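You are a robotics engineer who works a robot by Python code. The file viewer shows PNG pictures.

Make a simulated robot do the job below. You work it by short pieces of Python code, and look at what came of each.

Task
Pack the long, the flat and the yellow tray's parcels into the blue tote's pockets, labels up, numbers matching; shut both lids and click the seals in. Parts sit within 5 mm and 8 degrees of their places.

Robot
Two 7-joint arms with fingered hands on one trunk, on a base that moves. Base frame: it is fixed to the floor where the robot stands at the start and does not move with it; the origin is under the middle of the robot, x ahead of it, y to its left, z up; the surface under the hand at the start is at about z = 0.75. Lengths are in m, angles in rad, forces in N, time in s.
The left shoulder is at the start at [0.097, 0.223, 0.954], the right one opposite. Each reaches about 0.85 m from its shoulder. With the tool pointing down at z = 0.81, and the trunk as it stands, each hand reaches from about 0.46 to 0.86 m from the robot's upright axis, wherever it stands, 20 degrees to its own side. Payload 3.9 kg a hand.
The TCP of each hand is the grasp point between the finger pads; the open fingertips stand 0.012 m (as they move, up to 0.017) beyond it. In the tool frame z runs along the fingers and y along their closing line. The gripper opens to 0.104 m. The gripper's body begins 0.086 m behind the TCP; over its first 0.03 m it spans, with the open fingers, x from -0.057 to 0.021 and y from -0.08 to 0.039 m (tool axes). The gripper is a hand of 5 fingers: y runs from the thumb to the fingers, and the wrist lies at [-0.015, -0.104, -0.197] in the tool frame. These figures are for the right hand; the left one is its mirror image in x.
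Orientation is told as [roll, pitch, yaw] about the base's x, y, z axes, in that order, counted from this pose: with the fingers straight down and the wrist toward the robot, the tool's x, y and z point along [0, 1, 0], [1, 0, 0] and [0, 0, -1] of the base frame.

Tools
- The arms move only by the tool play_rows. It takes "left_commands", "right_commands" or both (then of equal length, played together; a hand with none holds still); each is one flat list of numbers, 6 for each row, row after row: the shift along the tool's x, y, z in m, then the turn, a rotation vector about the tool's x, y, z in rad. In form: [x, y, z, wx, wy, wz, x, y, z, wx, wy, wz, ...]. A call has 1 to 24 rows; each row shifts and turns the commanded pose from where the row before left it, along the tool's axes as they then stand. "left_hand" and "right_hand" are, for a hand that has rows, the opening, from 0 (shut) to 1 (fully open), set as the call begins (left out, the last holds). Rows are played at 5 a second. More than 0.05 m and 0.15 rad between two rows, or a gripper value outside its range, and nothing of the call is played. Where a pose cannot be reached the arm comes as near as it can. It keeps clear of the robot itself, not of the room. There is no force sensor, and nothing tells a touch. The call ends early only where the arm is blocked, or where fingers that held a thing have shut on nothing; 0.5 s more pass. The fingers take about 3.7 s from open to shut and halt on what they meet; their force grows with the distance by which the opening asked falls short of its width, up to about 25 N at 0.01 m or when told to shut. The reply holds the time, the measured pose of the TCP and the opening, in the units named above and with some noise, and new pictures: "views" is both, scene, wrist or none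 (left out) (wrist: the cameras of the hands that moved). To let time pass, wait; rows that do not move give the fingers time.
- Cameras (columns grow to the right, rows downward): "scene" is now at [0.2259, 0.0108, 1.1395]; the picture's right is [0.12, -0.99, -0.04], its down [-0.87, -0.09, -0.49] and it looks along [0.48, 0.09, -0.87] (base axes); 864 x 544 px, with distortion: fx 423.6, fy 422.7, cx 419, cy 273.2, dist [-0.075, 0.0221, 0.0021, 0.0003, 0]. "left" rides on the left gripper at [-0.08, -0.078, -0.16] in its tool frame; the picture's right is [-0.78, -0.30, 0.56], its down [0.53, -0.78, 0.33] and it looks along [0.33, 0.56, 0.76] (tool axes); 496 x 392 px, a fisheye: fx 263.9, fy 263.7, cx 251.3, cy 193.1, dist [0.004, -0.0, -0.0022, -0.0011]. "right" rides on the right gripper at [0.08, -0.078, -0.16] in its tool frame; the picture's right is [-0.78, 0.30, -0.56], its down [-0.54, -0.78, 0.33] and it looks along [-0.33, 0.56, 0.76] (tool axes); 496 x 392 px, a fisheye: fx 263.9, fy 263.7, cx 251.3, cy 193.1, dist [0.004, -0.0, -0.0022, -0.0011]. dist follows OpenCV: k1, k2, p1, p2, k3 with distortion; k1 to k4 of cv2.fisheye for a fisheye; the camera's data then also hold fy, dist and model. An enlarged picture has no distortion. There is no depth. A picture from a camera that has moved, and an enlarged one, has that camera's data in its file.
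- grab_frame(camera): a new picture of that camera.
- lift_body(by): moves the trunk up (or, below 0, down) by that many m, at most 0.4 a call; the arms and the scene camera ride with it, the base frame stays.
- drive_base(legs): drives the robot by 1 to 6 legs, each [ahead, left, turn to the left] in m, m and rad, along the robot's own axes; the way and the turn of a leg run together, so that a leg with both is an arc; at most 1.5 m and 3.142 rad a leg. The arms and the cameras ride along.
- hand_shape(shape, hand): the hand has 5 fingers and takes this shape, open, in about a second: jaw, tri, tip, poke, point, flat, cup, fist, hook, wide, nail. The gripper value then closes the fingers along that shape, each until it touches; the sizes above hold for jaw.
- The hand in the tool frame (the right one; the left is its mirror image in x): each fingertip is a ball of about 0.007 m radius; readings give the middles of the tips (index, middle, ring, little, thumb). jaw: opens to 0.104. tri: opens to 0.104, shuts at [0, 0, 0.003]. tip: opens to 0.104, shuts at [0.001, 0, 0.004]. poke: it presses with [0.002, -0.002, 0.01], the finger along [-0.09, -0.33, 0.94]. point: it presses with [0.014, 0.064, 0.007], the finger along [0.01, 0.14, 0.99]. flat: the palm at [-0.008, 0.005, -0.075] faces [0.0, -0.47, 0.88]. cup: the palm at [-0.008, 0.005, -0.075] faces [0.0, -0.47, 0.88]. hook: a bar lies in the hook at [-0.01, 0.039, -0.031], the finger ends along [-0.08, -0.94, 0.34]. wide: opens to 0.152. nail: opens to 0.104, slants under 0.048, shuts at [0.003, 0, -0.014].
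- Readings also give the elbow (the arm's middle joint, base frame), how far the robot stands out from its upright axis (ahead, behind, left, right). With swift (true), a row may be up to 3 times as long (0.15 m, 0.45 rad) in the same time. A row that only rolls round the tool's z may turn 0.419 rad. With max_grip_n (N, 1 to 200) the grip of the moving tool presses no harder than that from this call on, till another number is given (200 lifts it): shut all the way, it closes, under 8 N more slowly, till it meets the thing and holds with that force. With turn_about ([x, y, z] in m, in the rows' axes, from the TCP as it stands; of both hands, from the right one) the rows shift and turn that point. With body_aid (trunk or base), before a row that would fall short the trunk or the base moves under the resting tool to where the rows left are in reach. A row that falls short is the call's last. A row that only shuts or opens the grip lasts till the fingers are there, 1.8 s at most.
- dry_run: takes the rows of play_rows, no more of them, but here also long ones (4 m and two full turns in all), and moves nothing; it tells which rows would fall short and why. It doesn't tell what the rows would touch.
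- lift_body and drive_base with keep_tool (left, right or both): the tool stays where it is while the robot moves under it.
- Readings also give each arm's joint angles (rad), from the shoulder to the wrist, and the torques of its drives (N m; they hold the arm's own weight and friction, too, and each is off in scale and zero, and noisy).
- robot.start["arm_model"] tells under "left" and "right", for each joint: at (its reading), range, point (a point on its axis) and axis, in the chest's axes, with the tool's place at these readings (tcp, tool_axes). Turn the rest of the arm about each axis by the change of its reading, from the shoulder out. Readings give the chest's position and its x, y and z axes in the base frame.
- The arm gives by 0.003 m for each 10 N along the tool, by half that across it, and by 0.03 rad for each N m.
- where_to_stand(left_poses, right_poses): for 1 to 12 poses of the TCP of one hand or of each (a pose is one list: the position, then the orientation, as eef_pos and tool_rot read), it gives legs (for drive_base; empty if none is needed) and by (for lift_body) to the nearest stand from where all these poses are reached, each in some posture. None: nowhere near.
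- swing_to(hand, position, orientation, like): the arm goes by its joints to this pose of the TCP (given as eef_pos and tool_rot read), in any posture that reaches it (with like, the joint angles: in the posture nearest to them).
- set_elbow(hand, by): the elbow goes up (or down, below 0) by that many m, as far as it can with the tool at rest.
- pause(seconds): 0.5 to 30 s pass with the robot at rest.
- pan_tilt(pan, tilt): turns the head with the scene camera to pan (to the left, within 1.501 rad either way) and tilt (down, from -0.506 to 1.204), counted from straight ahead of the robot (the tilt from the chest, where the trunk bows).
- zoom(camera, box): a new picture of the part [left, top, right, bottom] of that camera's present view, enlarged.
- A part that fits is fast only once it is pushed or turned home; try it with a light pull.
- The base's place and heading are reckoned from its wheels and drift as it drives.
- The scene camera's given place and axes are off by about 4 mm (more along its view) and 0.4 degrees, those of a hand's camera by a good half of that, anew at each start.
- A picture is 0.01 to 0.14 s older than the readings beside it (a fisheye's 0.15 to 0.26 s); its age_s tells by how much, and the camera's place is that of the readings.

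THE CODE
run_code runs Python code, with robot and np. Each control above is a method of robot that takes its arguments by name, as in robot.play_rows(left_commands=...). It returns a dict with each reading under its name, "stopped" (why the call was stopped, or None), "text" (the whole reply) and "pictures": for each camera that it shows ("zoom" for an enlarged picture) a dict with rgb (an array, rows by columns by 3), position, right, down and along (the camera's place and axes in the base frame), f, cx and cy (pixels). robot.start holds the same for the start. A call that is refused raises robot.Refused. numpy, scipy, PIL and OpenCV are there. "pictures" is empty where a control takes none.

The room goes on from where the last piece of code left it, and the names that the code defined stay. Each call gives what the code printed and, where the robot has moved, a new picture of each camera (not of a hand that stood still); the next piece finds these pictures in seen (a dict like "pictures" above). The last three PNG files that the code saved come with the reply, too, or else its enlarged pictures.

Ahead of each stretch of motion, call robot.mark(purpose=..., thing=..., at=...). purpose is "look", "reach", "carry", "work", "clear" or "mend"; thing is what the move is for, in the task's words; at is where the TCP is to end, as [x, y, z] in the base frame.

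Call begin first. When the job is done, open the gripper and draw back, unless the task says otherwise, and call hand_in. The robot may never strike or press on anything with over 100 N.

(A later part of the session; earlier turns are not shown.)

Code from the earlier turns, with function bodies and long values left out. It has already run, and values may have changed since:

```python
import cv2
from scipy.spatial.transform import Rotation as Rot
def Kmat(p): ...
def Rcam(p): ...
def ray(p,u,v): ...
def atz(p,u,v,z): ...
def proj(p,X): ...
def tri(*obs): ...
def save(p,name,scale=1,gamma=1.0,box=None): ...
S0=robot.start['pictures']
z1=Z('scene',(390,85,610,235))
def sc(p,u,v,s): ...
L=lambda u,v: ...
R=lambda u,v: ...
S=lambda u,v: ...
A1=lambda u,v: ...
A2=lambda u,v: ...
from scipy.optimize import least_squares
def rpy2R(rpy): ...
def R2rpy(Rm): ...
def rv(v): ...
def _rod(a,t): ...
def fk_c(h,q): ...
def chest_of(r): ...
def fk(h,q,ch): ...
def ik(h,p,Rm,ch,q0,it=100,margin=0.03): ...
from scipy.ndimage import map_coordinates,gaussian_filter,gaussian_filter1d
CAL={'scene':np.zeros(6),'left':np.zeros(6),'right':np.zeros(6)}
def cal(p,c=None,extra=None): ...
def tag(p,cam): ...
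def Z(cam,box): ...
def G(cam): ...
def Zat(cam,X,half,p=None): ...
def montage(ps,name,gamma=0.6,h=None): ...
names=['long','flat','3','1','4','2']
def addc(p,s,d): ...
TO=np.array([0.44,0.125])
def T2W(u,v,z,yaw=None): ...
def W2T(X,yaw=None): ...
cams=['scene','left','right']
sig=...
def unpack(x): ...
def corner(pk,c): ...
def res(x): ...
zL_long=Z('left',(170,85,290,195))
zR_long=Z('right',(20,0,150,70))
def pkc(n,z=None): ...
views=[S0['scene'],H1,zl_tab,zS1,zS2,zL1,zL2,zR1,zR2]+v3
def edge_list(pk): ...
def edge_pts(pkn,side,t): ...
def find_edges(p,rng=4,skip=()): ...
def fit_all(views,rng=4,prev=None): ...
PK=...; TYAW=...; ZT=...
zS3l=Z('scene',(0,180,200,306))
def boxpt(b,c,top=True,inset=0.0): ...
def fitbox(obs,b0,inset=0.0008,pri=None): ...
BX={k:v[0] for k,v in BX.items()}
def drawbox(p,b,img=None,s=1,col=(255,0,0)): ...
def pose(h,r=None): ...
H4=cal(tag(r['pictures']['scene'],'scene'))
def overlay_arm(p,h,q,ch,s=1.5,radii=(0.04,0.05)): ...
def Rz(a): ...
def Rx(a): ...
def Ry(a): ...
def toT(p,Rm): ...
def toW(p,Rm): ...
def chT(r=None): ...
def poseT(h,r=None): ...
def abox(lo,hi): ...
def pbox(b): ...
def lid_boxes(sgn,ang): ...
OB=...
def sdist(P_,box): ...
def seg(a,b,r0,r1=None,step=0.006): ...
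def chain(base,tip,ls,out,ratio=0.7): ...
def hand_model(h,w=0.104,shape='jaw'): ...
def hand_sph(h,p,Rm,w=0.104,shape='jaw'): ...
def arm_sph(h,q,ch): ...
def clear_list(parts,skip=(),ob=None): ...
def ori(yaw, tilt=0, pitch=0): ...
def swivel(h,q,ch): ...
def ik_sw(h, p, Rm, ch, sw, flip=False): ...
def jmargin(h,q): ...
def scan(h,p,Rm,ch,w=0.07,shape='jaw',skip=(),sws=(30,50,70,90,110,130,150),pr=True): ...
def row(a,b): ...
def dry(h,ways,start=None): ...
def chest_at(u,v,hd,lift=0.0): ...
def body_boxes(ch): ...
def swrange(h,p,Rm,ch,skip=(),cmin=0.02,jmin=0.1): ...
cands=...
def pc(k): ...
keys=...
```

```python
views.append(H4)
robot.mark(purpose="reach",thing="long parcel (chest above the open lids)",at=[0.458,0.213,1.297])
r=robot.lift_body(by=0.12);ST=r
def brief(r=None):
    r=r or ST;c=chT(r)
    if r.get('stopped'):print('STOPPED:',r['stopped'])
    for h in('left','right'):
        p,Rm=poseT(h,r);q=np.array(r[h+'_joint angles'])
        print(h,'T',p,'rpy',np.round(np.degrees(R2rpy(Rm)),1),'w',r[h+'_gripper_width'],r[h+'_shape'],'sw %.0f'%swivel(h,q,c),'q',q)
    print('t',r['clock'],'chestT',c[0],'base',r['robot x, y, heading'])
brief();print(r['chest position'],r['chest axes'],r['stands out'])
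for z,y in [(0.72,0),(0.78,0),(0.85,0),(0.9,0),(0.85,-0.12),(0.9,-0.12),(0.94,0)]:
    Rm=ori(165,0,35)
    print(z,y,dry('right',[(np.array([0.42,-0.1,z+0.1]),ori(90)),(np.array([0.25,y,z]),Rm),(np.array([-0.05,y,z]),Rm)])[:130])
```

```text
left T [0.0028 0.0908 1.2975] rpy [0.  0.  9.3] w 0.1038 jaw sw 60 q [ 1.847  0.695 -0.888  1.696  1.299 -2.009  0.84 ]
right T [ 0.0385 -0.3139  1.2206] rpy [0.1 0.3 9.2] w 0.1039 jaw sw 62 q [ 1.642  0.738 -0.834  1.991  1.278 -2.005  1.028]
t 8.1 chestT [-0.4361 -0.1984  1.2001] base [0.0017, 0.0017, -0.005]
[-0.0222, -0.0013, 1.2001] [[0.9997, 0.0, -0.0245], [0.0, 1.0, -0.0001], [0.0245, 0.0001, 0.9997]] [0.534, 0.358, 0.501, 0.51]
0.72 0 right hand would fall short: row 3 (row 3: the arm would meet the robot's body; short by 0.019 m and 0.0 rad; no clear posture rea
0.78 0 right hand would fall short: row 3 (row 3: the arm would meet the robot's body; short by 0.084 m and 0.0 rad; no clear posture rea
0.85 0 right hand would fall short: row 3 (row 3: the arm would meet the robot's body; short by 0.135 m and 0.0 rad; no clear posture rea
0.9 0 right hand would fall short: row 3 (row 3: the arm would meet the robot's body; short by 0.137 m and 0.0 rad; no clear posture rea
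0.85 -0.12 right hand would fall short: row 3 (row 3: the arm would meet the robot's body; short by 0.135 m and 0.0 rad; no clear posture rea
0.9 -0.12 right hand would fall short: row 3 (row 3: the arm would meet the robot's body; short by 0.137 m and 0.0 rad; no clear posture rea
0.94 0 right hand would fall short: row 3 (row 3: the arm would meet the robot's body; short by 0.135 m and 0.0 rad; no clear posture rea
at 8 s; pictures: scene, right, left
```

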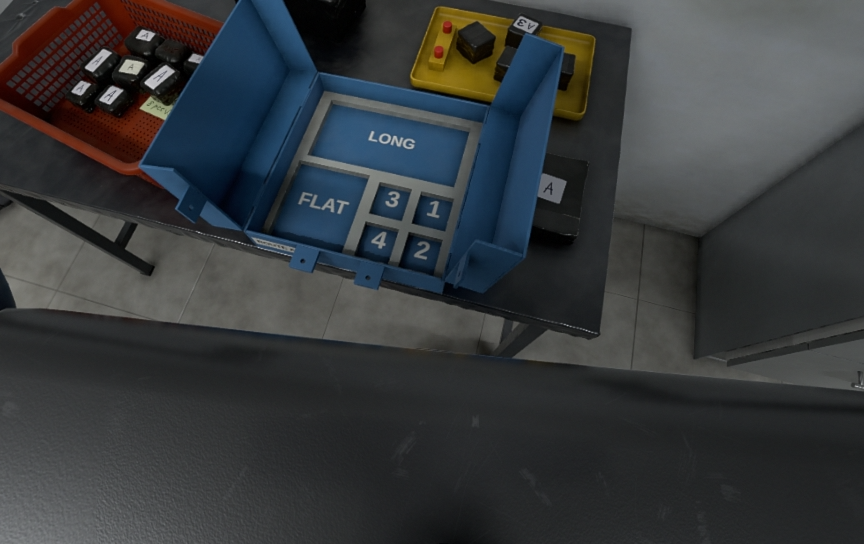

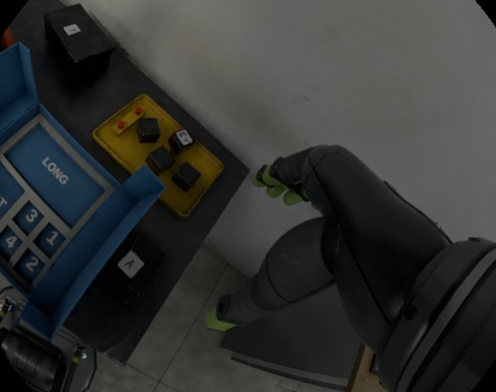

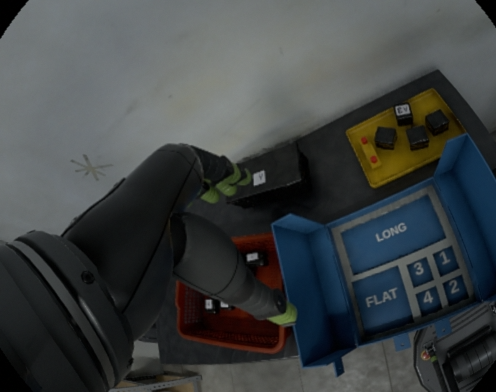

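```python
H5=G('scene');L5=G('left');R5=G('right')
for z in(0.1,0.15,0.2,0.25):
    print(z,[np.round(np.linalg.norm(atz(*sc(cal(S0['scene']),*uv,1.5),z)[:2]),3) for uv in [(486,812),(543,757),(634,729),(730,742),(795,785)]],[np.round(np.linalg.norm(atz(*sc(H4,*uv,1.5),z)[:2]),3) for uv in [(560,486),(620,466),(685,470),(742,502)]])
v5=[Zat('scene',pkc('3'),130,H5),Zat('left',pkc('3'),65,L5),Zat('right',pkc('long'),55,R5)]
zS5f=Zat('scene',[0.44,-0.16,0.78],90,H5);zR5f=Zat('right',[0.44,-0.16,0.78],50,R5);zR5l=Zat('right',[0.857,0.345,0.82],45,R5)
montage([Z('scene',(110,75,210,138)),Z('scene',(230,215,330,278))],'a.png',0.7)
save(np.hstack([drawbox(zR5f,BX['flat'],s=2),drawbox(zR5l,BX['long'],s=2)]),'b.png');save(drawbox(zS5f,BX['flat'],s=1.5),'c.png')
print(W2T(atz(L5,292,352,0.88)),W2T(atz(L5,178,340,0.88)),tri((L5,181,338),(H5,-2,92))[0], W2T(atz(H5,222,26,0.88)))
```

```text
0.1 [np.float64(0.28), np.float64(0.275), np.float64(0.265), np.float64(0.273), np.float64(0.28)] [np.float64(0.282), np.float64(0.281), np.float64(0.284), np.float64(0.282)]
0.15 [np.float64(0.272), np.float64(0.27), np.float64(0.263), np.float64(0.27), np.float64(0.274)] [np.float64(0.273), np.float64(0.274), np.float64(0.277), np.float64(0.274)]
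0.2 [np.float64(0.264), np.float64(0.266), np.float64(0.261), np.float64(0.267), np.float64(0.269)] [np.float64(0.265), np.float64(0.266), np.float64(0.269), np.float64(0.265)]
0.25 [np.float64(0.257), np.float64(0.261), np.float64(0.259), np.float64(0.264), np.float64(0.264)] [np.float64(0.257), np.float64(0.259), np.float64(0.261), np.float64(0.257)]
[-0.1329  0.2923  0.88  ] [-0.0634  0.6786  0.88  ] [0.4934 0.7776 0.8719] [0.1601 0.3105 0.88  ]
at 8 s; pictures: a.png, b.png, c.png
```

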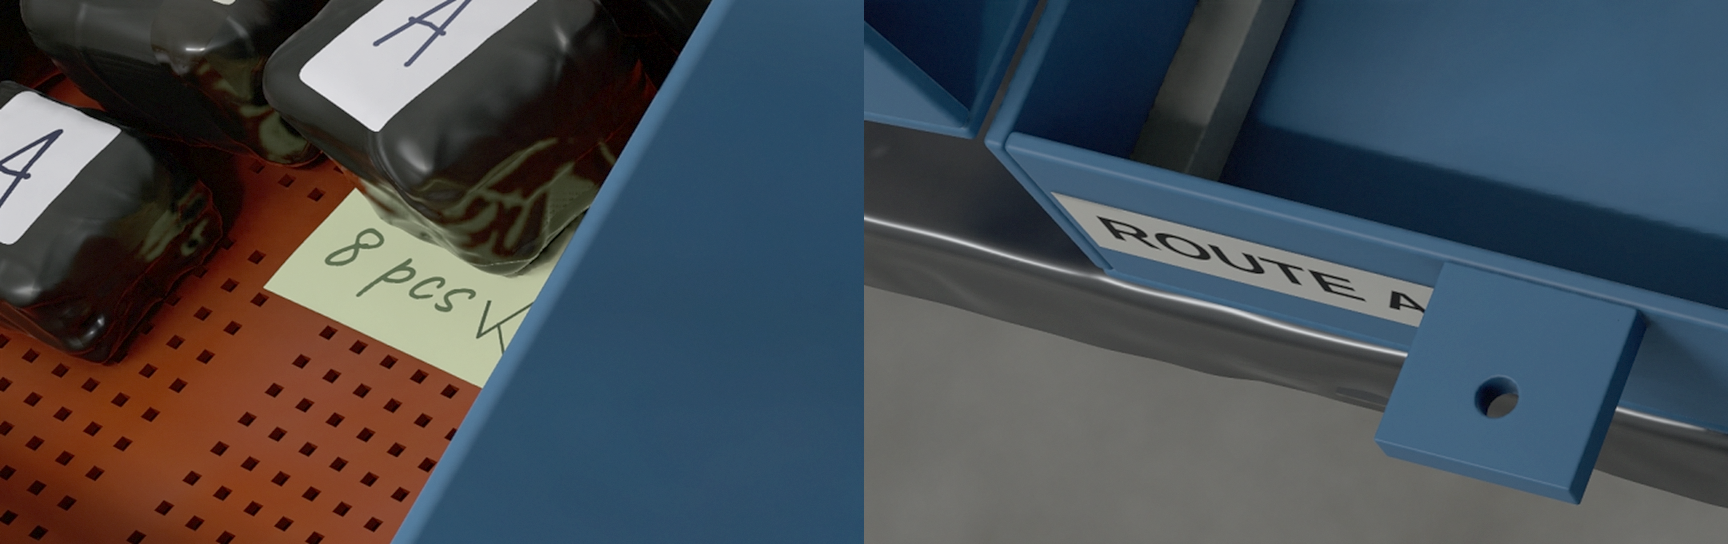

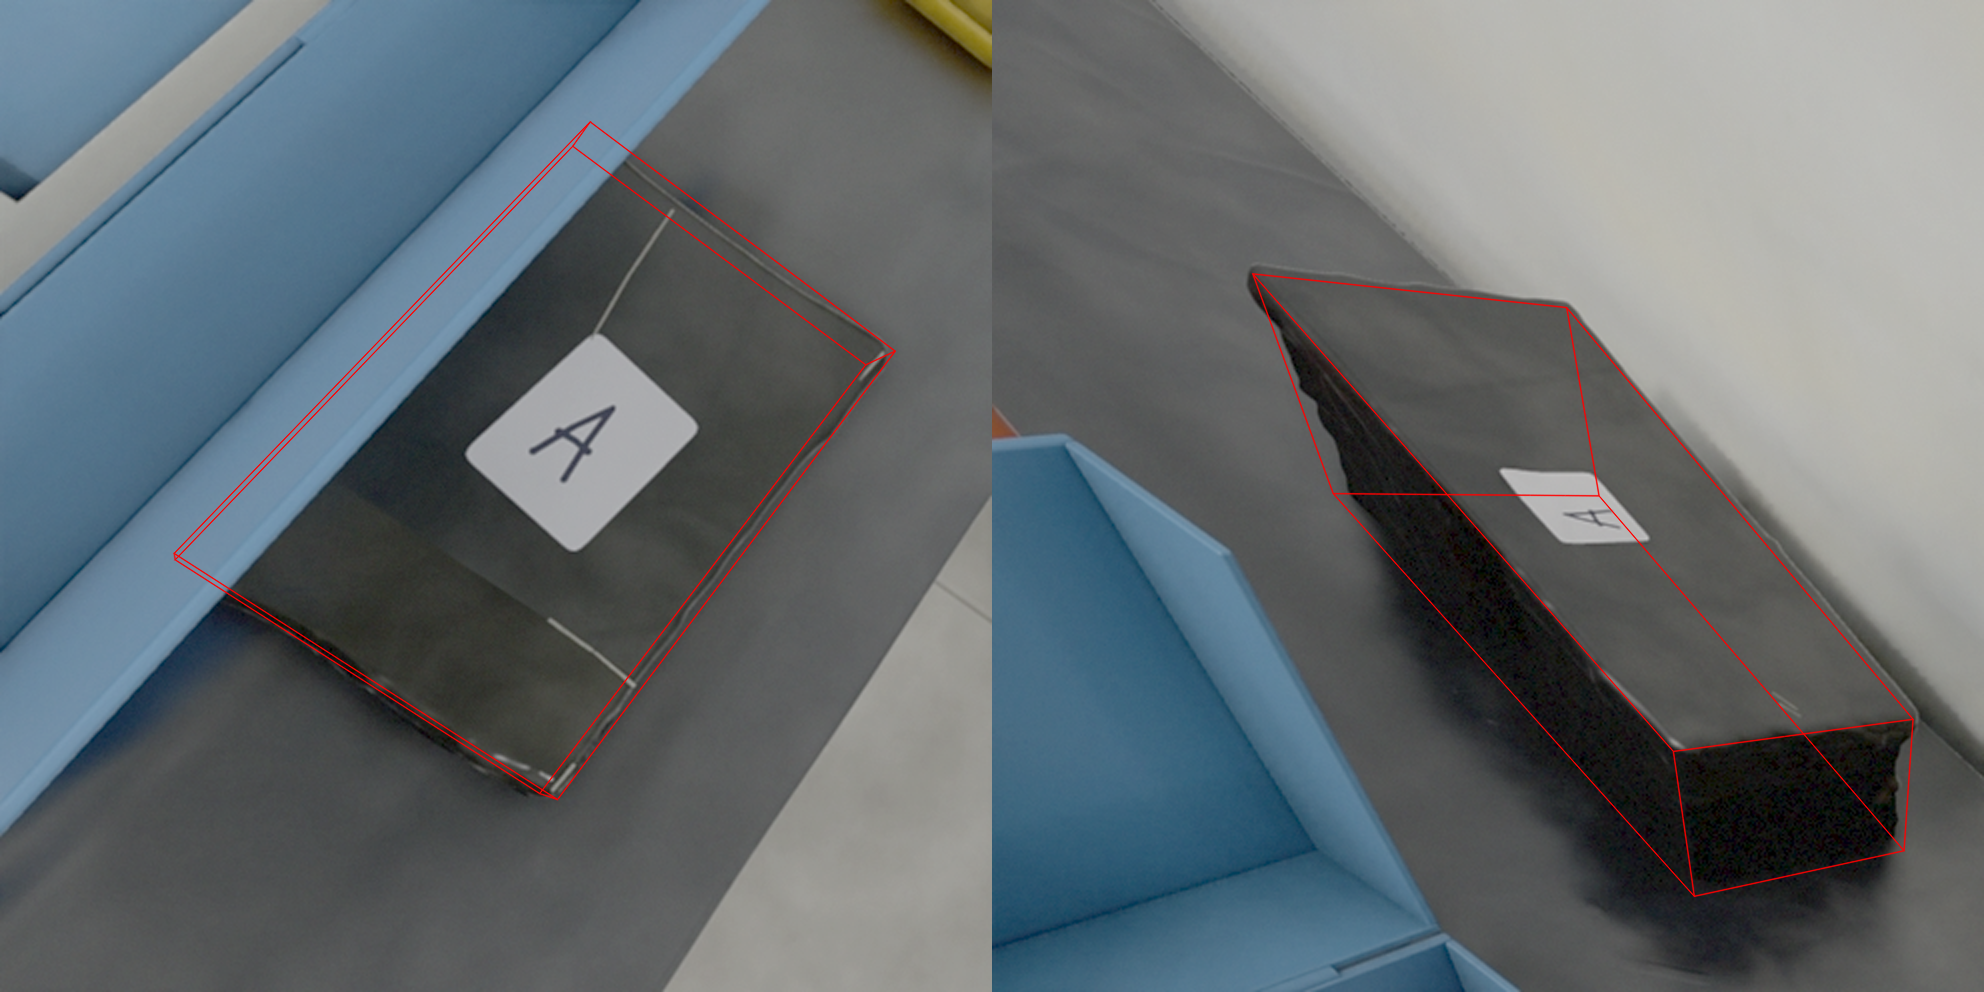

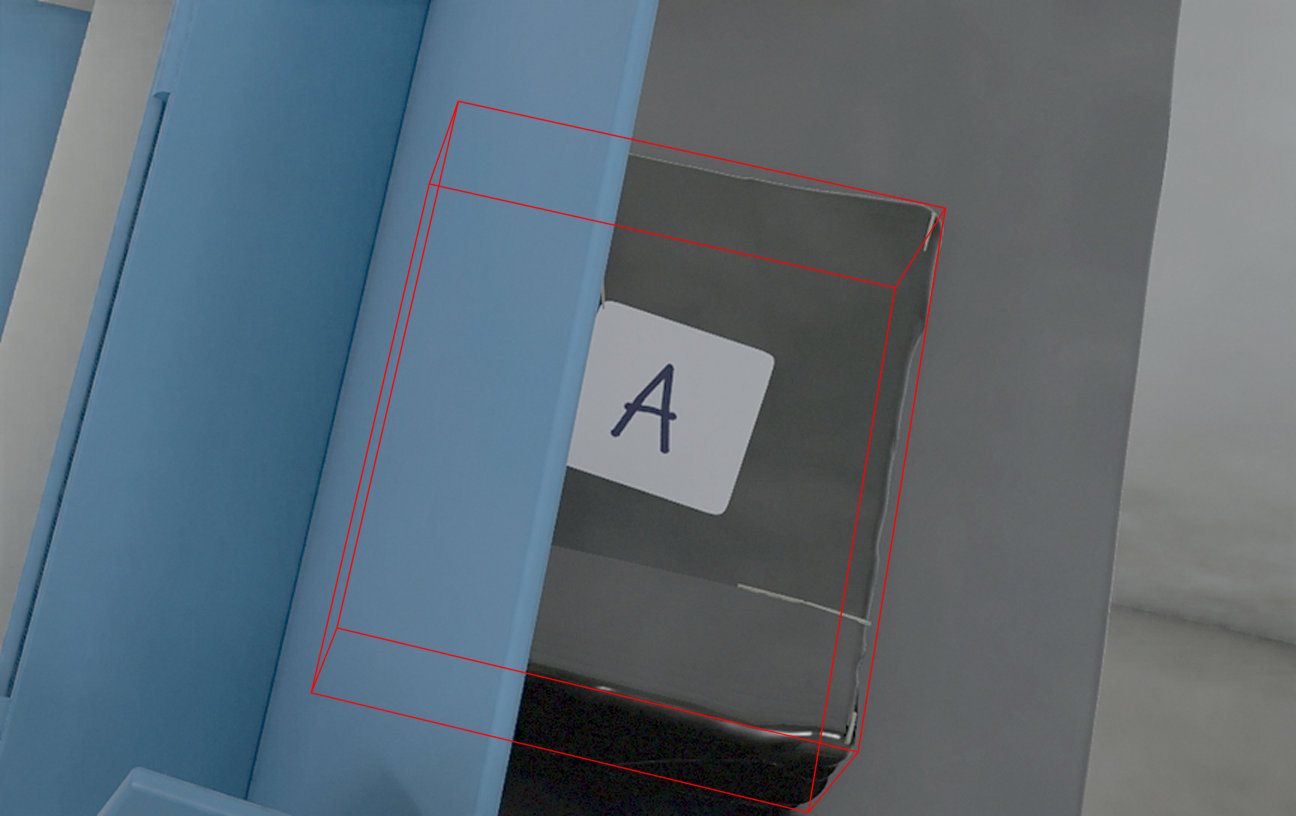

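```python
views+=v5
EP=[np.array([TO[0],TO[1],TYAW])]
BXT={k:np.r_[W2T([b[0],b[1],0])[:2],b[2]-TYAW,b[3:]] for k,b in BX.items()}
def tag(p,cam):
    if 'raw' not in p: p['raw']=[np.array(p[k],float) for k in('position','right','down','along')]
    p['cam']=cam;p.setdefault('ep',len(EP)-1);return p
def cal(p,c=None,ep=None):
    c=CAL[p['cam']] if c is None else c;e=EP[p.get('ep',0)] if ep is None else ep
    q=dict(p);Rc=Rot.from_matrix(np.array(p['raw'][1:]).T).as_matrix();Rt=Rz(-e[2])
    q['position']=Rt@(p['raw'][0]+Rc@c[:3]-[e[0],e[1],0]);q['right'],q['down'],q['along']=(Rt@Rc@rv(c[3:])).T
    return q
def setep(e):
    global TO,TYAW
    EP[-1]=np.array(e,float);TO=EP[-1][:2].copy();TYAW=float(EP[-1][2])
def P3(u,v,z): return np.stack(np.broadcast_arrays(u,v,z),-1).astype(float)
def pkc(n,z=None): return P3((PK[n][0]+PK[n][1])/2,(PK[n][2]+PK[n][3])/2,ZT if z is None else z)
def find_edges(p,rng=4,skip=()):
    img=gaussian_filter(np.log(p['rgb'][...,0].astype(float)+10),0.7);rgb=p['rgb'].astype(float);H,W=img.shape;out=[]
    for n in names:
      if n in skip or n in p.get('skip',()): continue
      for side in range(4):
        t=np.linspace(0.12,0.88,9 if n in('long','flat') else 5)
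        u,v,nin=edge_pts(PK[n],side,t)
        X=P3(u,v,ZT)
        if ((X-p['position'])@p['along']).min()<0.02: continue
        a=proj(p,X);b=proj(p,P3(u+nin[0]*.001,v+nin[1]*.001,ZT));c=proj(p,P3(u+nin[1]*.001,v+nin[0]*.001,ZT))
        for i in range(len(t)):
            m=rng+6
            if not(m<a[i,0]<W-m and m<a[i,1]<H-m):continue
            tg=c[i]-a[i];tg/=np.linalg.norm(tg);nn=np.array([-tg[1],tg[0]]);nn*=np.sign(nn@(b[i]-a[i]))
            ss=np.arange(-rng-1,rng+1.01,0.25)
            pr=np.mean([map_coordinates(img,[a[i,1]+ss*nn[1]+k*tg[1],a[i,0]+ss*nn[0]+k*tg[0]],order=1) for k in(-2,-1,0,1,2)],0)
            g=-gaussian_filter1d(np.gradient(pr,ss),2)
            for j in [j for j in range(4,len(g)-4) if g[j]>=g[j-1] and g[j]>g[j+1] and g[j]>0.035]:
                d=0.5*(g[j-1]-g[j+1])/(g[j-1]-2*g[j]+g[j+1]);s_=ss[j]+0.25*d
                q=a[i]+(s_-3)*nn;col=rgb[int(round(q[1])),int(round(q[0]))]
                if col[0]<0.8*col[2] or col[0]<25 or col[2]<0.8*col[1]:continue
                out.append((n,side,t[i],a[i]+s_*nn,nn));break
    return out
def edge_res(pc_,ob,pk=None,z=None):
    pk=pk or PK;z=ZT if z is None else z
    if not ob:return np.zeros(0)
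    uv=np.array([edge_pts(pk[n],sd,np.array(t))[:2] for n,sd,t,_,_ in ob],float)
    a=proj(pc_,P3(uv[:,0],uv[:,1],z))
    d=np.sum((a-np.array([o[3] for o in ob]))*np.array([o[4] for o in ob]),1)/0.5
    return np.sign(d)*np.sqrt(np.log1p(d*d/2)*2)
from scipy.sparse import lil_matrix
def fit_all(views,rng=3):
    global ZT,PK
    for p in views:p.setdefault('e',np.zeros(6))
    obs=[find_edges(cal(p,CAL[p['cam']]+p['e']),rng) for p in views];nv=len(views);ne=len(EP)-1;base=44+3*ne
    def eps(x):return [np.r_[EP[0][:2],x[0]]]+[x[44+3*i:47+3*i] for i in range(ne)]
    def one(x,i):
        yaw,z,pk,cc=unpack(x);p=views[i];e=x[base+6*i:base+6+6*i]
        return np.r_[e/np.array([.0003]*3+[.0006 if p['cam']=='scene' else .0012]*3),edge_res(cal(p,cc[p['cam']]+e,eps(x)[p.get('ep',0)]),obs[i],pk,z)]
    def pri(x):return np.concatenate([unpack(x)[3][c]/sig[c] for c in cams])
    def res(x):return np.concatenate([one(x,i) for i in range(nv)]+[pri(x)])
    def jac(x):
        r0=[one(x,i) for i in range(nv)];off=np.cumsum([0]+[len(r) for r in r0]);R_=np.concatenate(r0+[pri(x)]);J=np.zeros((len(R_),len(x)))
        for j in range(len(x)):
            y=x.copy();y[j]+=1e-7
            if j<base:J[:,j]=(res(y)-R_)/1e-7
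            else:i=(j-base)//6;J[off[i]:off[i+1],j]=(one(y,i)-r0[i])/1e-7
        return J
    x0=np.concatenate([[EP[0][2],ZT]]+[PK[n] for n in names]+[CAL[c] for c in cams]+EP[1:]+[p['e'] for p in views])
    s=least_squares(res,x0,jac,x_scale=0.001,max_nfev=12);x=s.x
    _,ZT,pk,cc=unpack(x);PK={n:pk[n].copy() for n in names}
    for c in cams:CAL[c]=cc[c].copy()
    EP[:]=[e.copy() for e in eps(x)];setep(EP[-1])
    for i,p in enumerate(views):p['e']=x[base+6*i:base+6+6*i].copy()
    print('fit',[len(o) for o in obs],'rms %.2f'%np.sqrt(np.mean(s.fun**2)),'ZT %.4f'%ZT,EP);return s
s=fit_all(views,4);s=fit_all(views,2);print(CAL,PK)
b0=W2T([0,0,0]);hd0=-TYAW;d=Rz(-hd0)@(np.array([-0.29,-0.05,0])-b0);turn=0.05-hd0
leg=Rz(-turn/2)@d;print(b0,d,leg,turn)
robot.mark(purpose="reach",thing="long parcel (stand in front of the tote)",at=[0.62,0.28,1.297])
r=robot.drive_base(legs=[[float(leg[0]),float(leg[1]),float(turn)]]);ST=r;EP.append(EP[-1].copy());brief();print(r['text'][:300])
```

```text
fit [152, 112, 47, 75, 96, 114, 115, 75, 57, 70, 101, 111, 124, 85, 78, 131, 122, 130, 100] rms 0.73 ZT 0.7684 [array([ 0.44  ,  0.125 , -0.1603])]
fit [152, 112, 49, 75, 94, 111, 114, 73, 58, 70, 102, 109, 123, 86, 78, 132, 122, 133, 101] rms 0.71 ZT 0.7682 [array([ 0.44  ,  0.125 , -0.1604])]
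{'scene': array([-0.0007,  0.0022,  0.0024,  0.0036, -0.0066, -0.0001]), 'left': array([-0.0021,  0.0012, -0.0047, -0.0024,  0.0039,  0.003 ]), 'right': array([ 0.0012,  0.0005,  0.0018,  0.0005, -0.0006,  0.0009])} {'long': array([ 0.018 ,  0.1455, -0.1314,  0.1302]), 'flat': array([-0.1466,  0.0048,  0.0114,  0.1391]), '3': array([-0.0647, -0.0032, -0.0645, -0.0087]), '1': array([-0.0648, -0.0034, -0.1364, -0.0806]), '4': array([-0.1407, -0.0801, -0.0645, -0.0087]), '2': array([-0.1419, -0.0802, -0.1364, -0.0806])}
[-0.4144 -0.1937  0.    ] [0.1457 0.1219 0.    ] [0.1388 0.1298 0.    ] -0.11035650016580957
left T [0.1555 0.1803 1.2984] rpy [-0.  -0.1  2.5] w 0.1038 jaw sw 60 q [ 1.848  0.695 -0.888  1.698  1.3   -2.012  0.84 ]
right T [ 0.1431 -0.2239  1.2211] rpy [0.2 0.2 2.5] w 0.1039 jaw sw 62 q [ 1.644  0.738 -0.833  1.993  1.279 -2.009  1.03 ]
t 10.4 chestT [-0.3126 -0.0534  1.1995] base [0.1401, 0.1178, -0.115]
clock: 10.4
left_eef_pos: [0.6223, 0.2782, 1.2984]
left_tool_rot: [0.0, -0.001, -0.116]
left_gripper_width: 0.1038
left_shape: jaw
left_fingertips: [[-0.0062, 0.0582, 0.0031], [0.0116, 0.059, 0.0041], [0.028, 0.0598, 0.0007], [0.043, 0.057, -0.0192], [-0.0005, -0.0591, 0.0017]]
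left_joint angles: [1
at 10 s; pictures: scene, right, left
```

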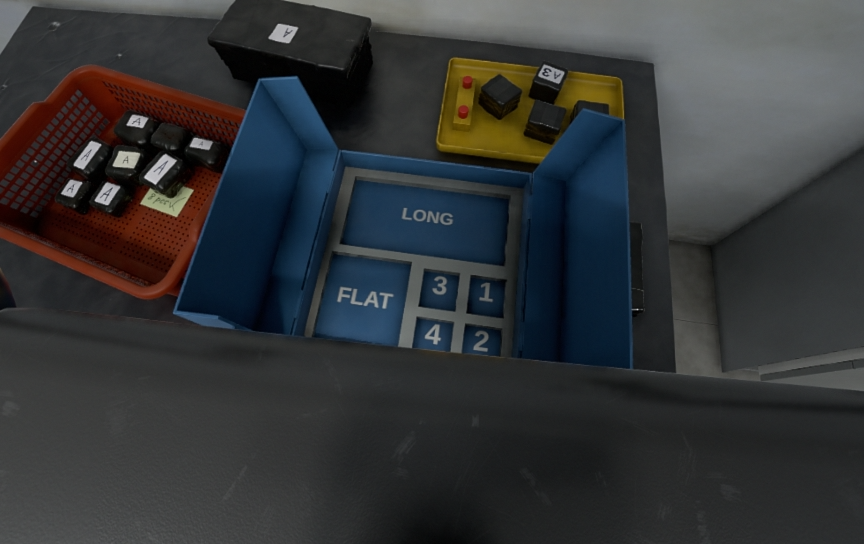

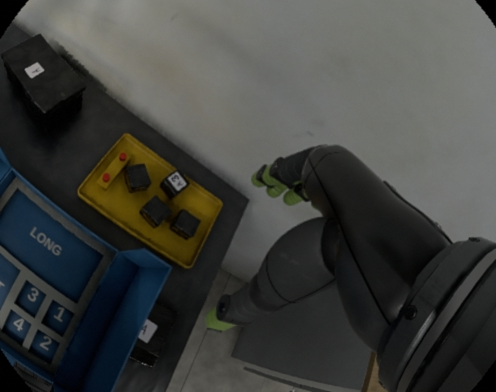

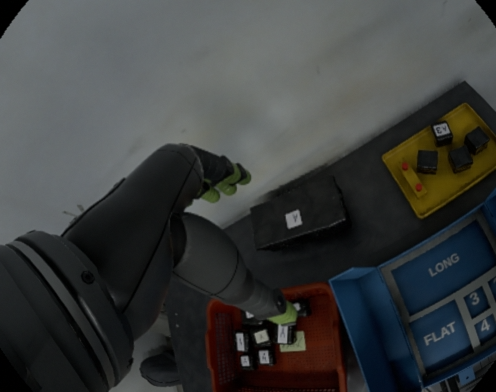

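```python
H6=G('scene');v6=[H6,Zat('scene',pkc('long')-[0.06,0,0],150,H6)]
robot.mark(purpose="look",thing="long parcel and the tote's pockets",at=ST['left_eef_pos'])
r=robot.pan_tilt(pan=0.0,tilt=0.92);ST=r
H7=G('scene');L7=G('left');R7=G('right')
v7=[H7,Zat('scene',pkc('long')-[0.07,0,0],170,H7),Zat('left',pkc('long'),55,L7),Zat('right',pkc('long'),55,R7),Zat('right',pkc('3'),50,R7)]
def relocate(vs,rngs=(8,5,3,2)):
    for rng in rngs:
        obs=[find_edges(cal(p),rng) for p in vs]
        s=least_squares(lambda e:np.concatenate([edge_res(cal(p,None,e),o) for p,o in zip(vs,obs)]),EP[-1],x_scale=0.001);setep(s.x)
        print(rng,[len(o) for o in obs],s.x,np.sqrt(np.mean(s.fun**2)))
relocate(v6+v7)
views+=v6+v7;s=fit_all(views,3);print(CAL,PK)
def drawbox(p,b,img=None,s=1,col=(255,0,0),g=0.5):
    p=cal(p)
    if img is None: img=cv2.resize((255*(p['rgb']/255.)**g).astype(np.uint8),None,fx=s,fy=s,interpolation=cv2.INTER_CUBIC)
    if not isinstance(b,tuple):b=tbox(b)
    c,Rm,hs=b
    for i in range(3):
        for s1 in(1,-1):
            for s2 in(1,-1):
                a=np.zeros(3);a[(i+1)%3]=s1;a[(i+2)%3]=s2;e=np.eye(3)[i]
                q=(proj(p,c+(np.linspace(a-e,a+e,8)*hs)@Rm.T)+0.5)*s-0.5;cv2.polylines(img,[np.round(q*16).astype(np.int32)],False,col,1,cv2.LINE_AA,4)
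    return img
def tbox(b): return (np.array([b[0],b[1],(b[5]+b[6])/2]),Rz(b[2]),np.array([b[3],b[4],b[6]-b[5]])/2)
H7=cal(H7);L7=cal(L7);R7=cal(R7)
lc=tbox(BXT['long'])[0]
zS7l=Zat('scene',lc,110,H7);zL7l=Zat('left',lc,58,L7);zR7l=Zat('right',lc,48,R7)
save(drawbox(zS7l,BXT['long'],s=1.5),'a.png');save(np.hstack([drawbox(zL7l,BXT['long'],s=2),drawbox(zR7l,BXT['long'],s=2)]),'b.png')
```

```text
8 [137, 122, 147, 129, 97, 94, 117] [ 0.4379  0.1219 -0.1628] 1.1399231194774524
5 [132, 122, 148, 129, 91, 93, 118] [ 0.4379  0.1219 -0.1629] 1.101066903617731
3 [129, 122, 148, 129, 67, 94, 117] [ 0.4379  0.1219 -0.163 ] 1.0001866150721839
2 [126, 124, 145, 123, 59, 89, 118] [ 0.4379  0.1219 -0.1631] 0.9209821457411947
fit [152, 112, 49, 75, 94, 114, 114, 75, 58, 70, 102, 113, 125, 86, 79, 131, 122, 133, 101, 129, 122, 148, 129, 67, 94, 117] rms 0.75 ZT 0.7684 [array([ 0.44  ,  0.125 , -0.1603]), array([ 0.4379,  0.1222, -0.1628])]
{'scene': array([-0.0009,  0.002 ,  0.0024,  0.0033, -0.0068, -0.0001]), 'left': array([-0.0012,  0.0011, -0.0053, -0.0027,  0.0014,  0.0035]), 'right': array([0.001 , 0.0002, 0.0012, 0.0004, 0.0003, 0.0009])} {'long': array([ 0.018 ,  0.1454, -0.1311,  0.1304]), 'flat': array([-0.1466,  0.0047,  0.0116,  0.1393]), '3': array([-0.0649, -0.0033, -0.0643, -0.0085]), '1': array([-0.0649, -0.0034, -0.1362, -0.0805]), '4': array([-0.1411, -0.0802, -0.0643, -0.0085]), '2': array([-0.1418, -0.0802, -0.1362, -0.0805])}
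at 12 s; pictures: scene, a.png, b.png
```

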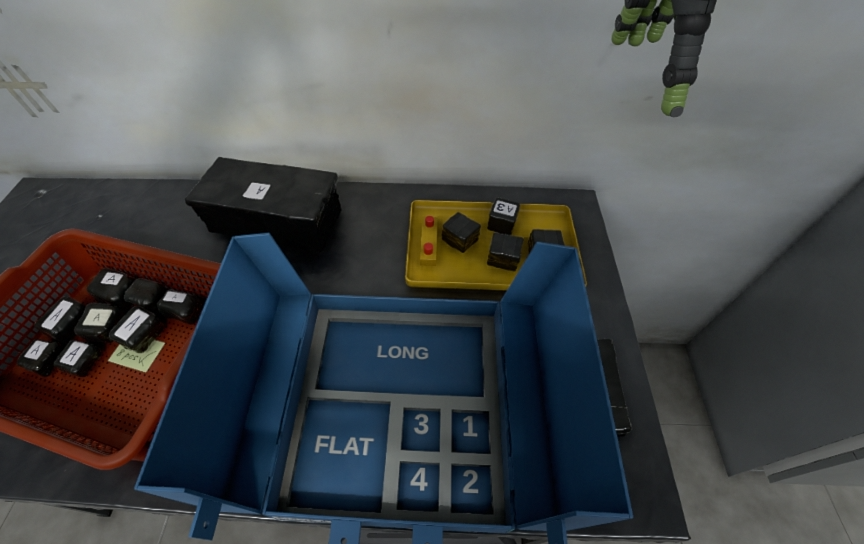

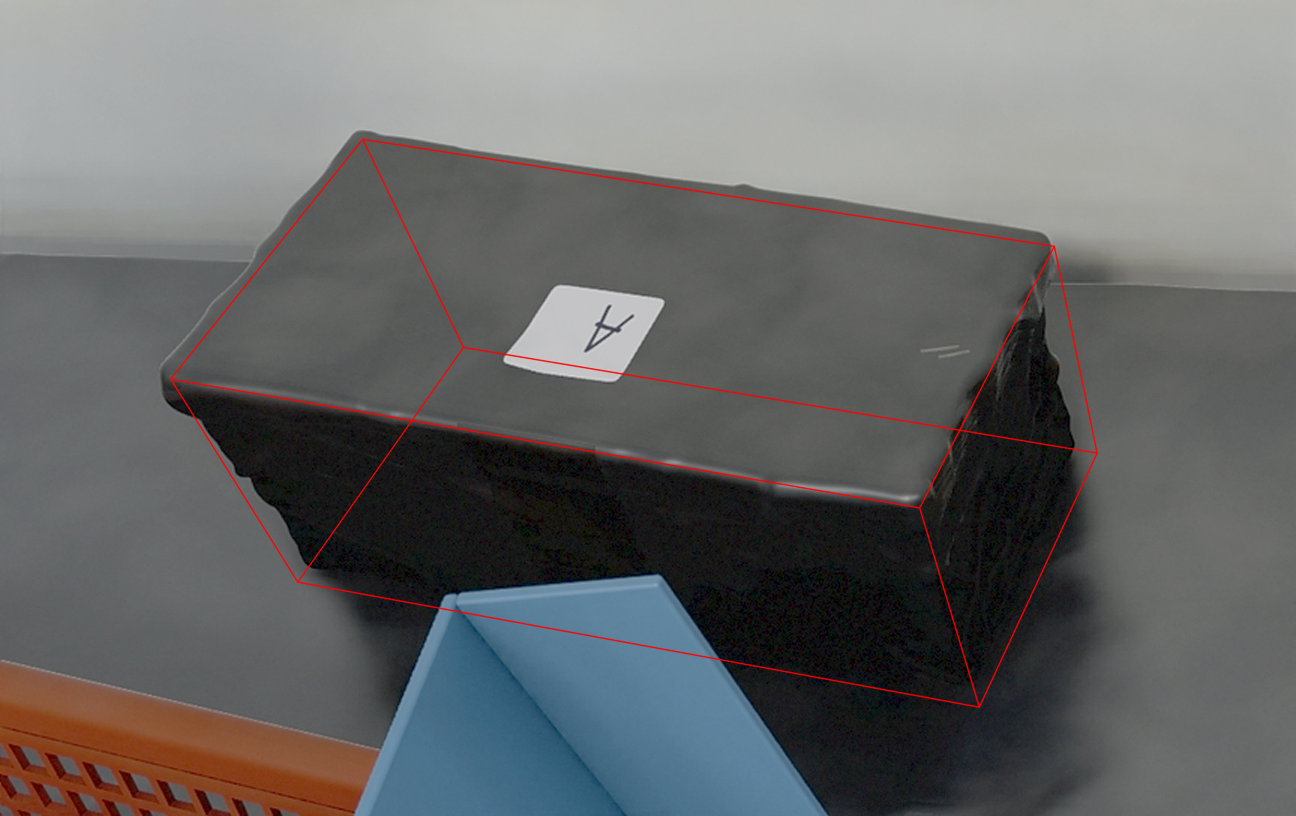

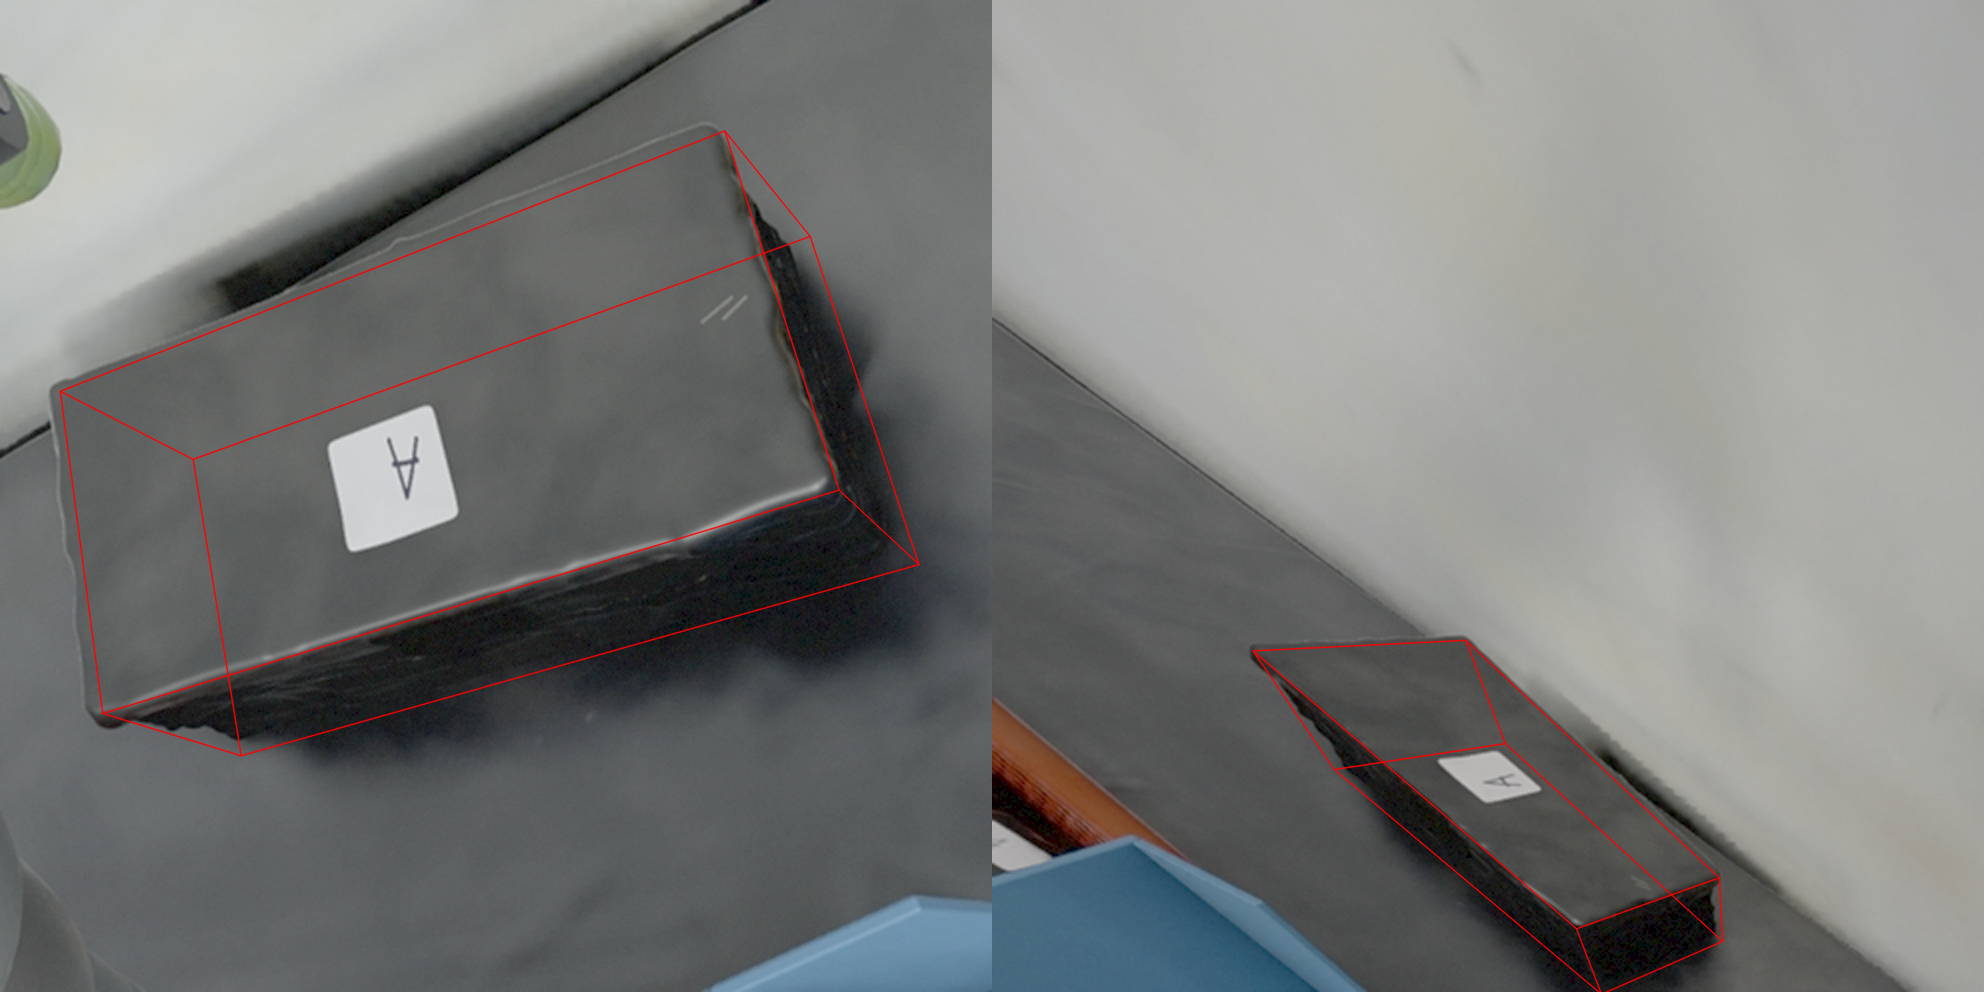

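```python
for p in views:
    if p['cam']!='scene':print(p['cam'],p.get('ep',0),np.round(p['e']*1000,2))
def triT(*obs): return tri(*[sc(cal(p),u,v,s) for p,s,u,v in obs])
LF={}
for k,o in {'apex':[(zS7l,1.5,586,351),(zL7l,2,407,498),(zS3l,1.5,503,319),(zL_long,2,374,580),(z1,1,341,217)],
 'foot1':[(zS7l,1.5,609,306),(zL7l,2,388,439),(zS3l,1.5,549,272),(zL_long,2,372,523),(z1,1,370,198)],
 'foot2':[(zS7l,1.5,633,315),(zL7l,2,417,437),(zS3l,1.5,577,280),(zL_long,2,395,520),(z1,1,380,205)],
 'scr1':[(zS7l,1.5,921,351),(zL7l,2,702,322),(zS3l,1.5,940,290),(zL_long,2,657,386),(z1,1,557,250)],
 'scr2':[(zS7l,1.5,969,352),(zL7l,2,747,296),(zS3l,1.5,999,287),(zL_long,2,702,354),(z1,1,592,256)]}.items():
    LF[k],e=triT(*o);print(k,LF[k],np.round(np.array(e)*1000,1))
lobs=[(zS7l,1.5,{'FL':(359,130),'FR':(1050,235),'NR':(920,499),'NL':(161,376),'NLb':(306,567),'FRb':(1075,446)}),(zL7l,2,{'FL':(51,386),'FR':(717,123),'NR':(832,484),'NL':(92,718),'FRb':(791,243)}),
(zR7l,2,{'NL':(1249-992,648),'FL':(1468-992,635),'FR':(1720-992,875),'NR':(1578-992,925)}),
(z1,1,{'NR':(510,330),'FR':(686,207),'FL':(283,107),'NL':(107,193),'FRb':(660,395)}),(zL_long,2,{'FR':(714,190),'FL':(111,499),'NR':(738,541),'FRb':(862,400)}),
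 (zR_long,2,{'NL':(313,107),'FL':(610,237),'FR':(888,594),'NR':(693,566),'NLb':(430,385),'FRb':(870,722)})]
b,e=fitbox(lobs,BXT['long'],inset=0.0015);print(b,e)
b2,e=fitbox([(p,s,{k:v for k,v in d.items() if len(k)==2}) for p,s,d in lobs],BXT['long'],inset=0.0015,pri={5:(0.75,0.001)});print(b2,e)
for p,s,d in lobs:print({k:np.round(atz(*sc(cal(p),*v,s),b2[6]-0.0015 if len(k)==2 else 0.752)[:2],4) for k,v in d.items()})
```

```text
left 0 [ 0.07  0.14  0.62 -0.1  -1.78  0.09]
left 0 [-0.28 -0.08 -0.06  0.39 -1.5   0.61]
right 0 [ 0.14 -0.16  0.13  1.79  0.6   0.75]
right 0 [-0.11 -0.25  0.14  1.33  0.59  0.88]
left 0 [ 0.25  0.17 -0.03 -1.13  2.28  0.86]
left 0 [-0.05  0.03 -0.52 -1.66  2.1   0.84]
right 0 [ 0.29  0.32 -0.24 -0.45 -0.78 -1.37]
right 0 [ 0.04  0.22 -0.19 -1.19 -0.69 -1.18]
left 0 [-0.23 -0.29 -0.39  2.18  0.88 -1.15]
right 0 [-0.51 -0.05  0.37 -0.74 -0.14 -0.63]
left 1 [ 0.21  0.06  0.33 -0.12 -1.75 -0.69]
right 1 [ 0.1  -0.04 -0.11 -0.22  0.26  0.8 ]
right 1 [ 0.07 -0.05 -0.1  -0.48  0.21  0.9 ]
apex [0.3551 0.2893 0.854 ] [0.4 0.7 0.  0.8 0.2]
foot1 [0.3773 0.2875 0.8538] [0.5 0.9 0.2 1.  0.1]
foot2 [0.3726 0.2783 0.854 ] [0.5 0.6 0.2 0.9 0.4]
scr1 [0.3598 0.1791 0.8538] [0.6 0.4 0.3 0.4 0.3]
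scr2 [0.3604 0.1633 0.8537] [0.7 0.5 0.1 1.  0.5]
[ 0.3806  0.2871 -0.1784  0.1274  0.2623  0.751   0.8523] 3.438394322585213
[ 0.3809  0.2866 -0.1751  0.1305  0.2653  0.75    0.8522] 1.5258383318122632
{'FL': array([0.4682, 0.4048]), 'FR': array([0.4225, 0.1479]), 'NR': array([0.2975, 0.1684]), 'NL': array([0.3414, 0.4278]), 'NLb': array([0.3466, 0.4229]), 'FRb': array([0.4191, 0.1541])}
{'FL': array([0.4662, 0.4044]), 'FR': array([0.4197, 0.146 ]), 'NR': array([0.2954, 0.1684]), 'NL': array([0.3395, 0.4282]), 'FRb': array([0.4166, 0.1519])}
{'NL': array([0.3395, 0.4267]), 'FL': array([0.4686, 0.4058]), 'FR': array([0.4192, 0.1472]), 'NR': array([0.2965, 0.1697])}
{'NR': array([0.2951, 0.1661]), 'FR': array([0.4211, 0.1485]), 'FL': array([0.4678, 0.4042]), 'NL': array([0.3432, 0.43  ]), 'FRb': array([0.421 , 0.1541])}
{'FR': array([0.4213, 0.1473]), 'FL': array([0.4688, 0.4047]), 'NR': array([0.2953, 0.1672]), 'FRb': array([0.4119, 0.154 ])}
{'NL': array([0.3394, 0.4243]), 'FL': array([0.4652, 0.4021]), 'FR': array([0.4168, 0.145 ]), 'NR': array([0.2924, 0.1644]), 'NLb': array([0.3471, 0.4233]), 'FRb': array([0.4177, 0.1538])}
at 12 s; pictures: none, as the robot has not moved
```

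```python
from scipy.spatial.transform import Slerp
BXT['long']=np.array([0.3808,0.287,-0.177,0.1215,0.2555,0.75,0.854])
for k in BXT:OB['p'+k]=tbox(BXT[k])
OB['basket']=abox((-.15,.28,.75),(.22,.72,.885))
WMAX={'wide':0.152}
def mark(purpose,thing,pT): robot.mark(purpose=purpose,thing=thing,at=[round(float(x),4) for x in T2W(*pT)])
def upd(r):
    global ST
    ST=r;return r
def qnow(h): return np.array(ST[h+'_joint angles'])
def check_q(h,q,w,shape,skip=(),held=None):
    c=chT();p,Rm,_,_=fk(h,q,c);parts=hand_sph(h,p,Rm,w,shape);parts.update(arm_sph(h,q,c))
    if held is not None:parts['held']=held_pts(held,p,Rm)
    return clear_list(parts,skip)[0],p
def held_pts(held,p,Rm):
    c,Rb,hs=held;g=np.array([[a,b,d] for a in np.linspace(-1,1,7) for b in np.linspace(-1,1,9) for d in np.linspace(-1,1,5) if max(abs(a),abs(b),abs(d))==1])
    X=((g*hs)@Rb.T+c)@Rm.T+p;return np.c_[X,np.zeros(len(X))]
def swing_check(h,p,Rm,sw,w=0.104,shape='jaw',skip=(),held=None,n=11):
    q1=ik_sw(h,np.array(p,float),Rm,chT(),sw);q0=qnow(h);print('goal q',q1,'margin %.2f'%jmargin(h,q1))
    for t in np.linspace(0,1,n):print('  %.1f'%t,*check_q(h,q0+t*(q1-q0),w,shape,skip,held))
    return q1
def swing(h,p,Rm,sw):
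    q1=ik_sw(h,np.array(p,float),Rm,chT(),sw);pw,Rw=toW(np.array(p,float),Rm)
    return upd(robot.swing_to(hand=h,position=[float(x) for x in pw],orientation=[float(x) for x in R2rpy(Rw)],like=[float(x) for x in q1]))
Rl=ori(np.degrees(BXT['long'][2]));gl=np.array([0.3808,0.287,0.829])-0.003*Rl[:,0]
scan('left',gl,Rl,chT(),0.135,'wide',['plong']);scan('left',gl+[0,0,0.08],Rl,chT(),0.135,'wide',['plong'])
q1=swing_check('left',gl+[0,0,0.09],Rl,100,0.152,'wide')
print(robot.where_to_stand(left_poses=[[*map(float,toW(gl,Rl)[0]),*map(float,R2rpy(toW(gl,Rl)[1]))]])['text'])
```

```text
hand [(0.0518, 'little', 'wall'), (0.0725, 'thumb', 'basket'), (0.0831, 'middle', 'table')] 
  q4 0.69 30:j0.65 c0.030 | 50:j0.65 c0.059 | 70:j0.65 c0.071 | 90:j0.65 c0.080 | 110:j0.65 c0.087 | 130:j0.29 c0.091 | 150:j-0.08 c0.092
  hand [(0.0518, 'little', 'wall'), (0.0854, 'thumb', 'basket'), (0.1396, 'cam', 'Llid_far')] 
  q4 0.86 30:j0.78 c0.051 | 50:j0.83 c0.092 | 70:j0.83 c0.126 | 90:j0.83 c0.139 | 110:j0.62 c0.146 | 130:j0.23 c0.150 | 150:j-0.13 c0.151
goal q [ 1.5217  0.6166 -1.7458  0.8757  1.6364 -0.7224  0.0475] margin 0.82
  0.0 (0.1956, 'upper', 'Llid_near') [0.1548 0.1843 1.2999]
  0.1 (0.1943, 'upper', 'Llid_near') [0.186  0.1734 1.2689]
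  0.2 (0.1928, 'upper', 'Llid_near') [0.2157 0.1659 1.2347]
  0.3 (0.1772, 'little', 'wall') [0.244  0.1623 1.1979]
  0.4 (0.1492, 'little', 'wall') [0.2706 0.1632 1.1588]
  0.5 (0.1238, 'little', 'wall') [0.2953 0.1692 1.1181]
  0.6 (0.1012, 'little', 'wall') [0.3179 0.1807 1.0763]
  0.7 (0.0817, 'little', 'wall') [0.3379 0.1979 1.0343]
  0.8 (0.0654, 'little', 'wall') [0.3551 0.2211 0.9933]
  0.9 (0.0526, 'little', 'wall') [0.3693 0.2499 0.9544]
  1.0 (0.0434, 'little', 'wall') [0.3803 0.2841 0.919 ]
legs: []
by: -0.3
at 12 s; pictures: scene
```

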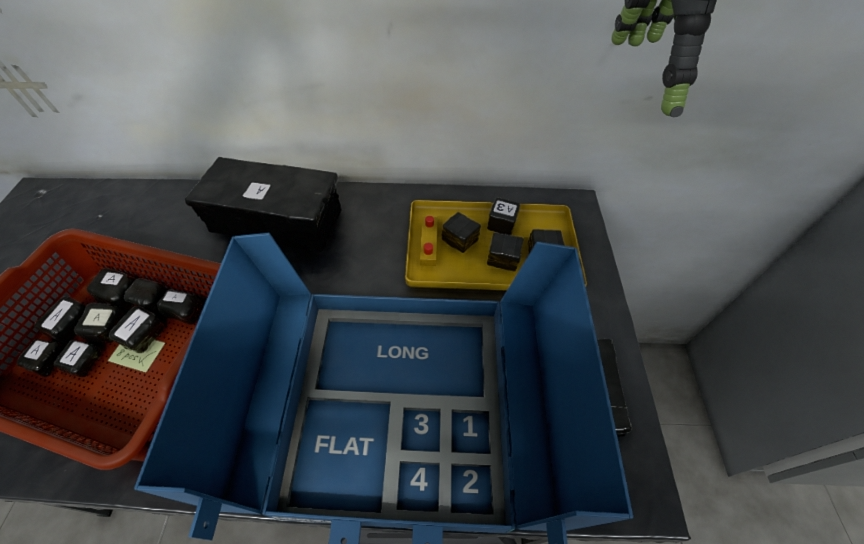

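```python
def dryT(h,ways): return dry(h,[toW(np.array(p,float),Rm) for p,Rm in ways])
print(dryT('left',[(gl+[0,0,0.09],Rl),(gl,Rl)]))
print(dryT('left',[(gl+[0,0,0.09],Rl),(gl+[0.05,0,0],Rl)]))
for k,yaw,tilt in [('D',0,15),('C',77,0),('3',-18,0),('3',72,-25),('B',50,0)]:
    p=np.r_[pc(k)[:2],0.786];print(k,yaw,swrange('right',p,ori(yaw,tilt),chT(),['plong']),dryT('right',[(p+[0,0,0.1],ori(yaw,tilt)),(p,ori(yaw,tilt))])[:150])
```

```text
every row is in reach
left fingertips at the last pose, as now bent (base frame): [[0.911, 0.316, 0.827], [0.917, 0.331, 0.826], [0.924, 0.347, 0.83], [0.926, 0.362, 0.849], [0.802, 0.36, 0.828]]
left hand would fall short: row 2 (row 2: the arm is stretched; short by 0.028 m and 0.0 rad; the last pose is in reach with the trunk moved by -0.15 m; with body_aid the robot looks for a place from which the rows are in reach)
left fingertips at the last pose, as now bent (base frame): [[0.96, 0.307, 0.827], [0.966, 0.323, 0.826], [0.973, 0.339, 0.83], [0.975, 0.354, 0.849], [0.852, 0.352, 0.828]]
D 0  30-130 1.29   every row is in reach
right fingertips at the last pose, as now bent (base frame): [[0.764, -0.189, 0.785], [0.763, -0.205, 0.78], [0.76, -0.222, 0.78
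C 77  40-120 0.83   every row is in reach
right fingertips at the last pose, as now bent (base frame): [[0.718, -0.048, 0.784], [0.734, -0.053, 0.783], [0.75, -0.06, 0.78
3 -18 100-130 0.76   every row is in reach
right fingertips at the last pose, as now bent (base frame): [[0.846, -0.144, 0.784], [0.839, -0.16, 0.783], [0.832, -0.175, 0.7
3 72  60-120 0.76   every row is in reach
right fingertips at the last pose, as now bent (base frame): [[0.815, -0.069, 0.782], [0.83, -0.076, 0.788], [0.842, -0.082, 0.7
B 50  90-130 0.79   every row is in reach
right fingertips at the last pose, as now bent (base frame): [[0.799, 0.013, 0.784], [0.811, 0.001, 0.783], [0.822, -0.012, 0.78
at 12 s; pictures: scene
```

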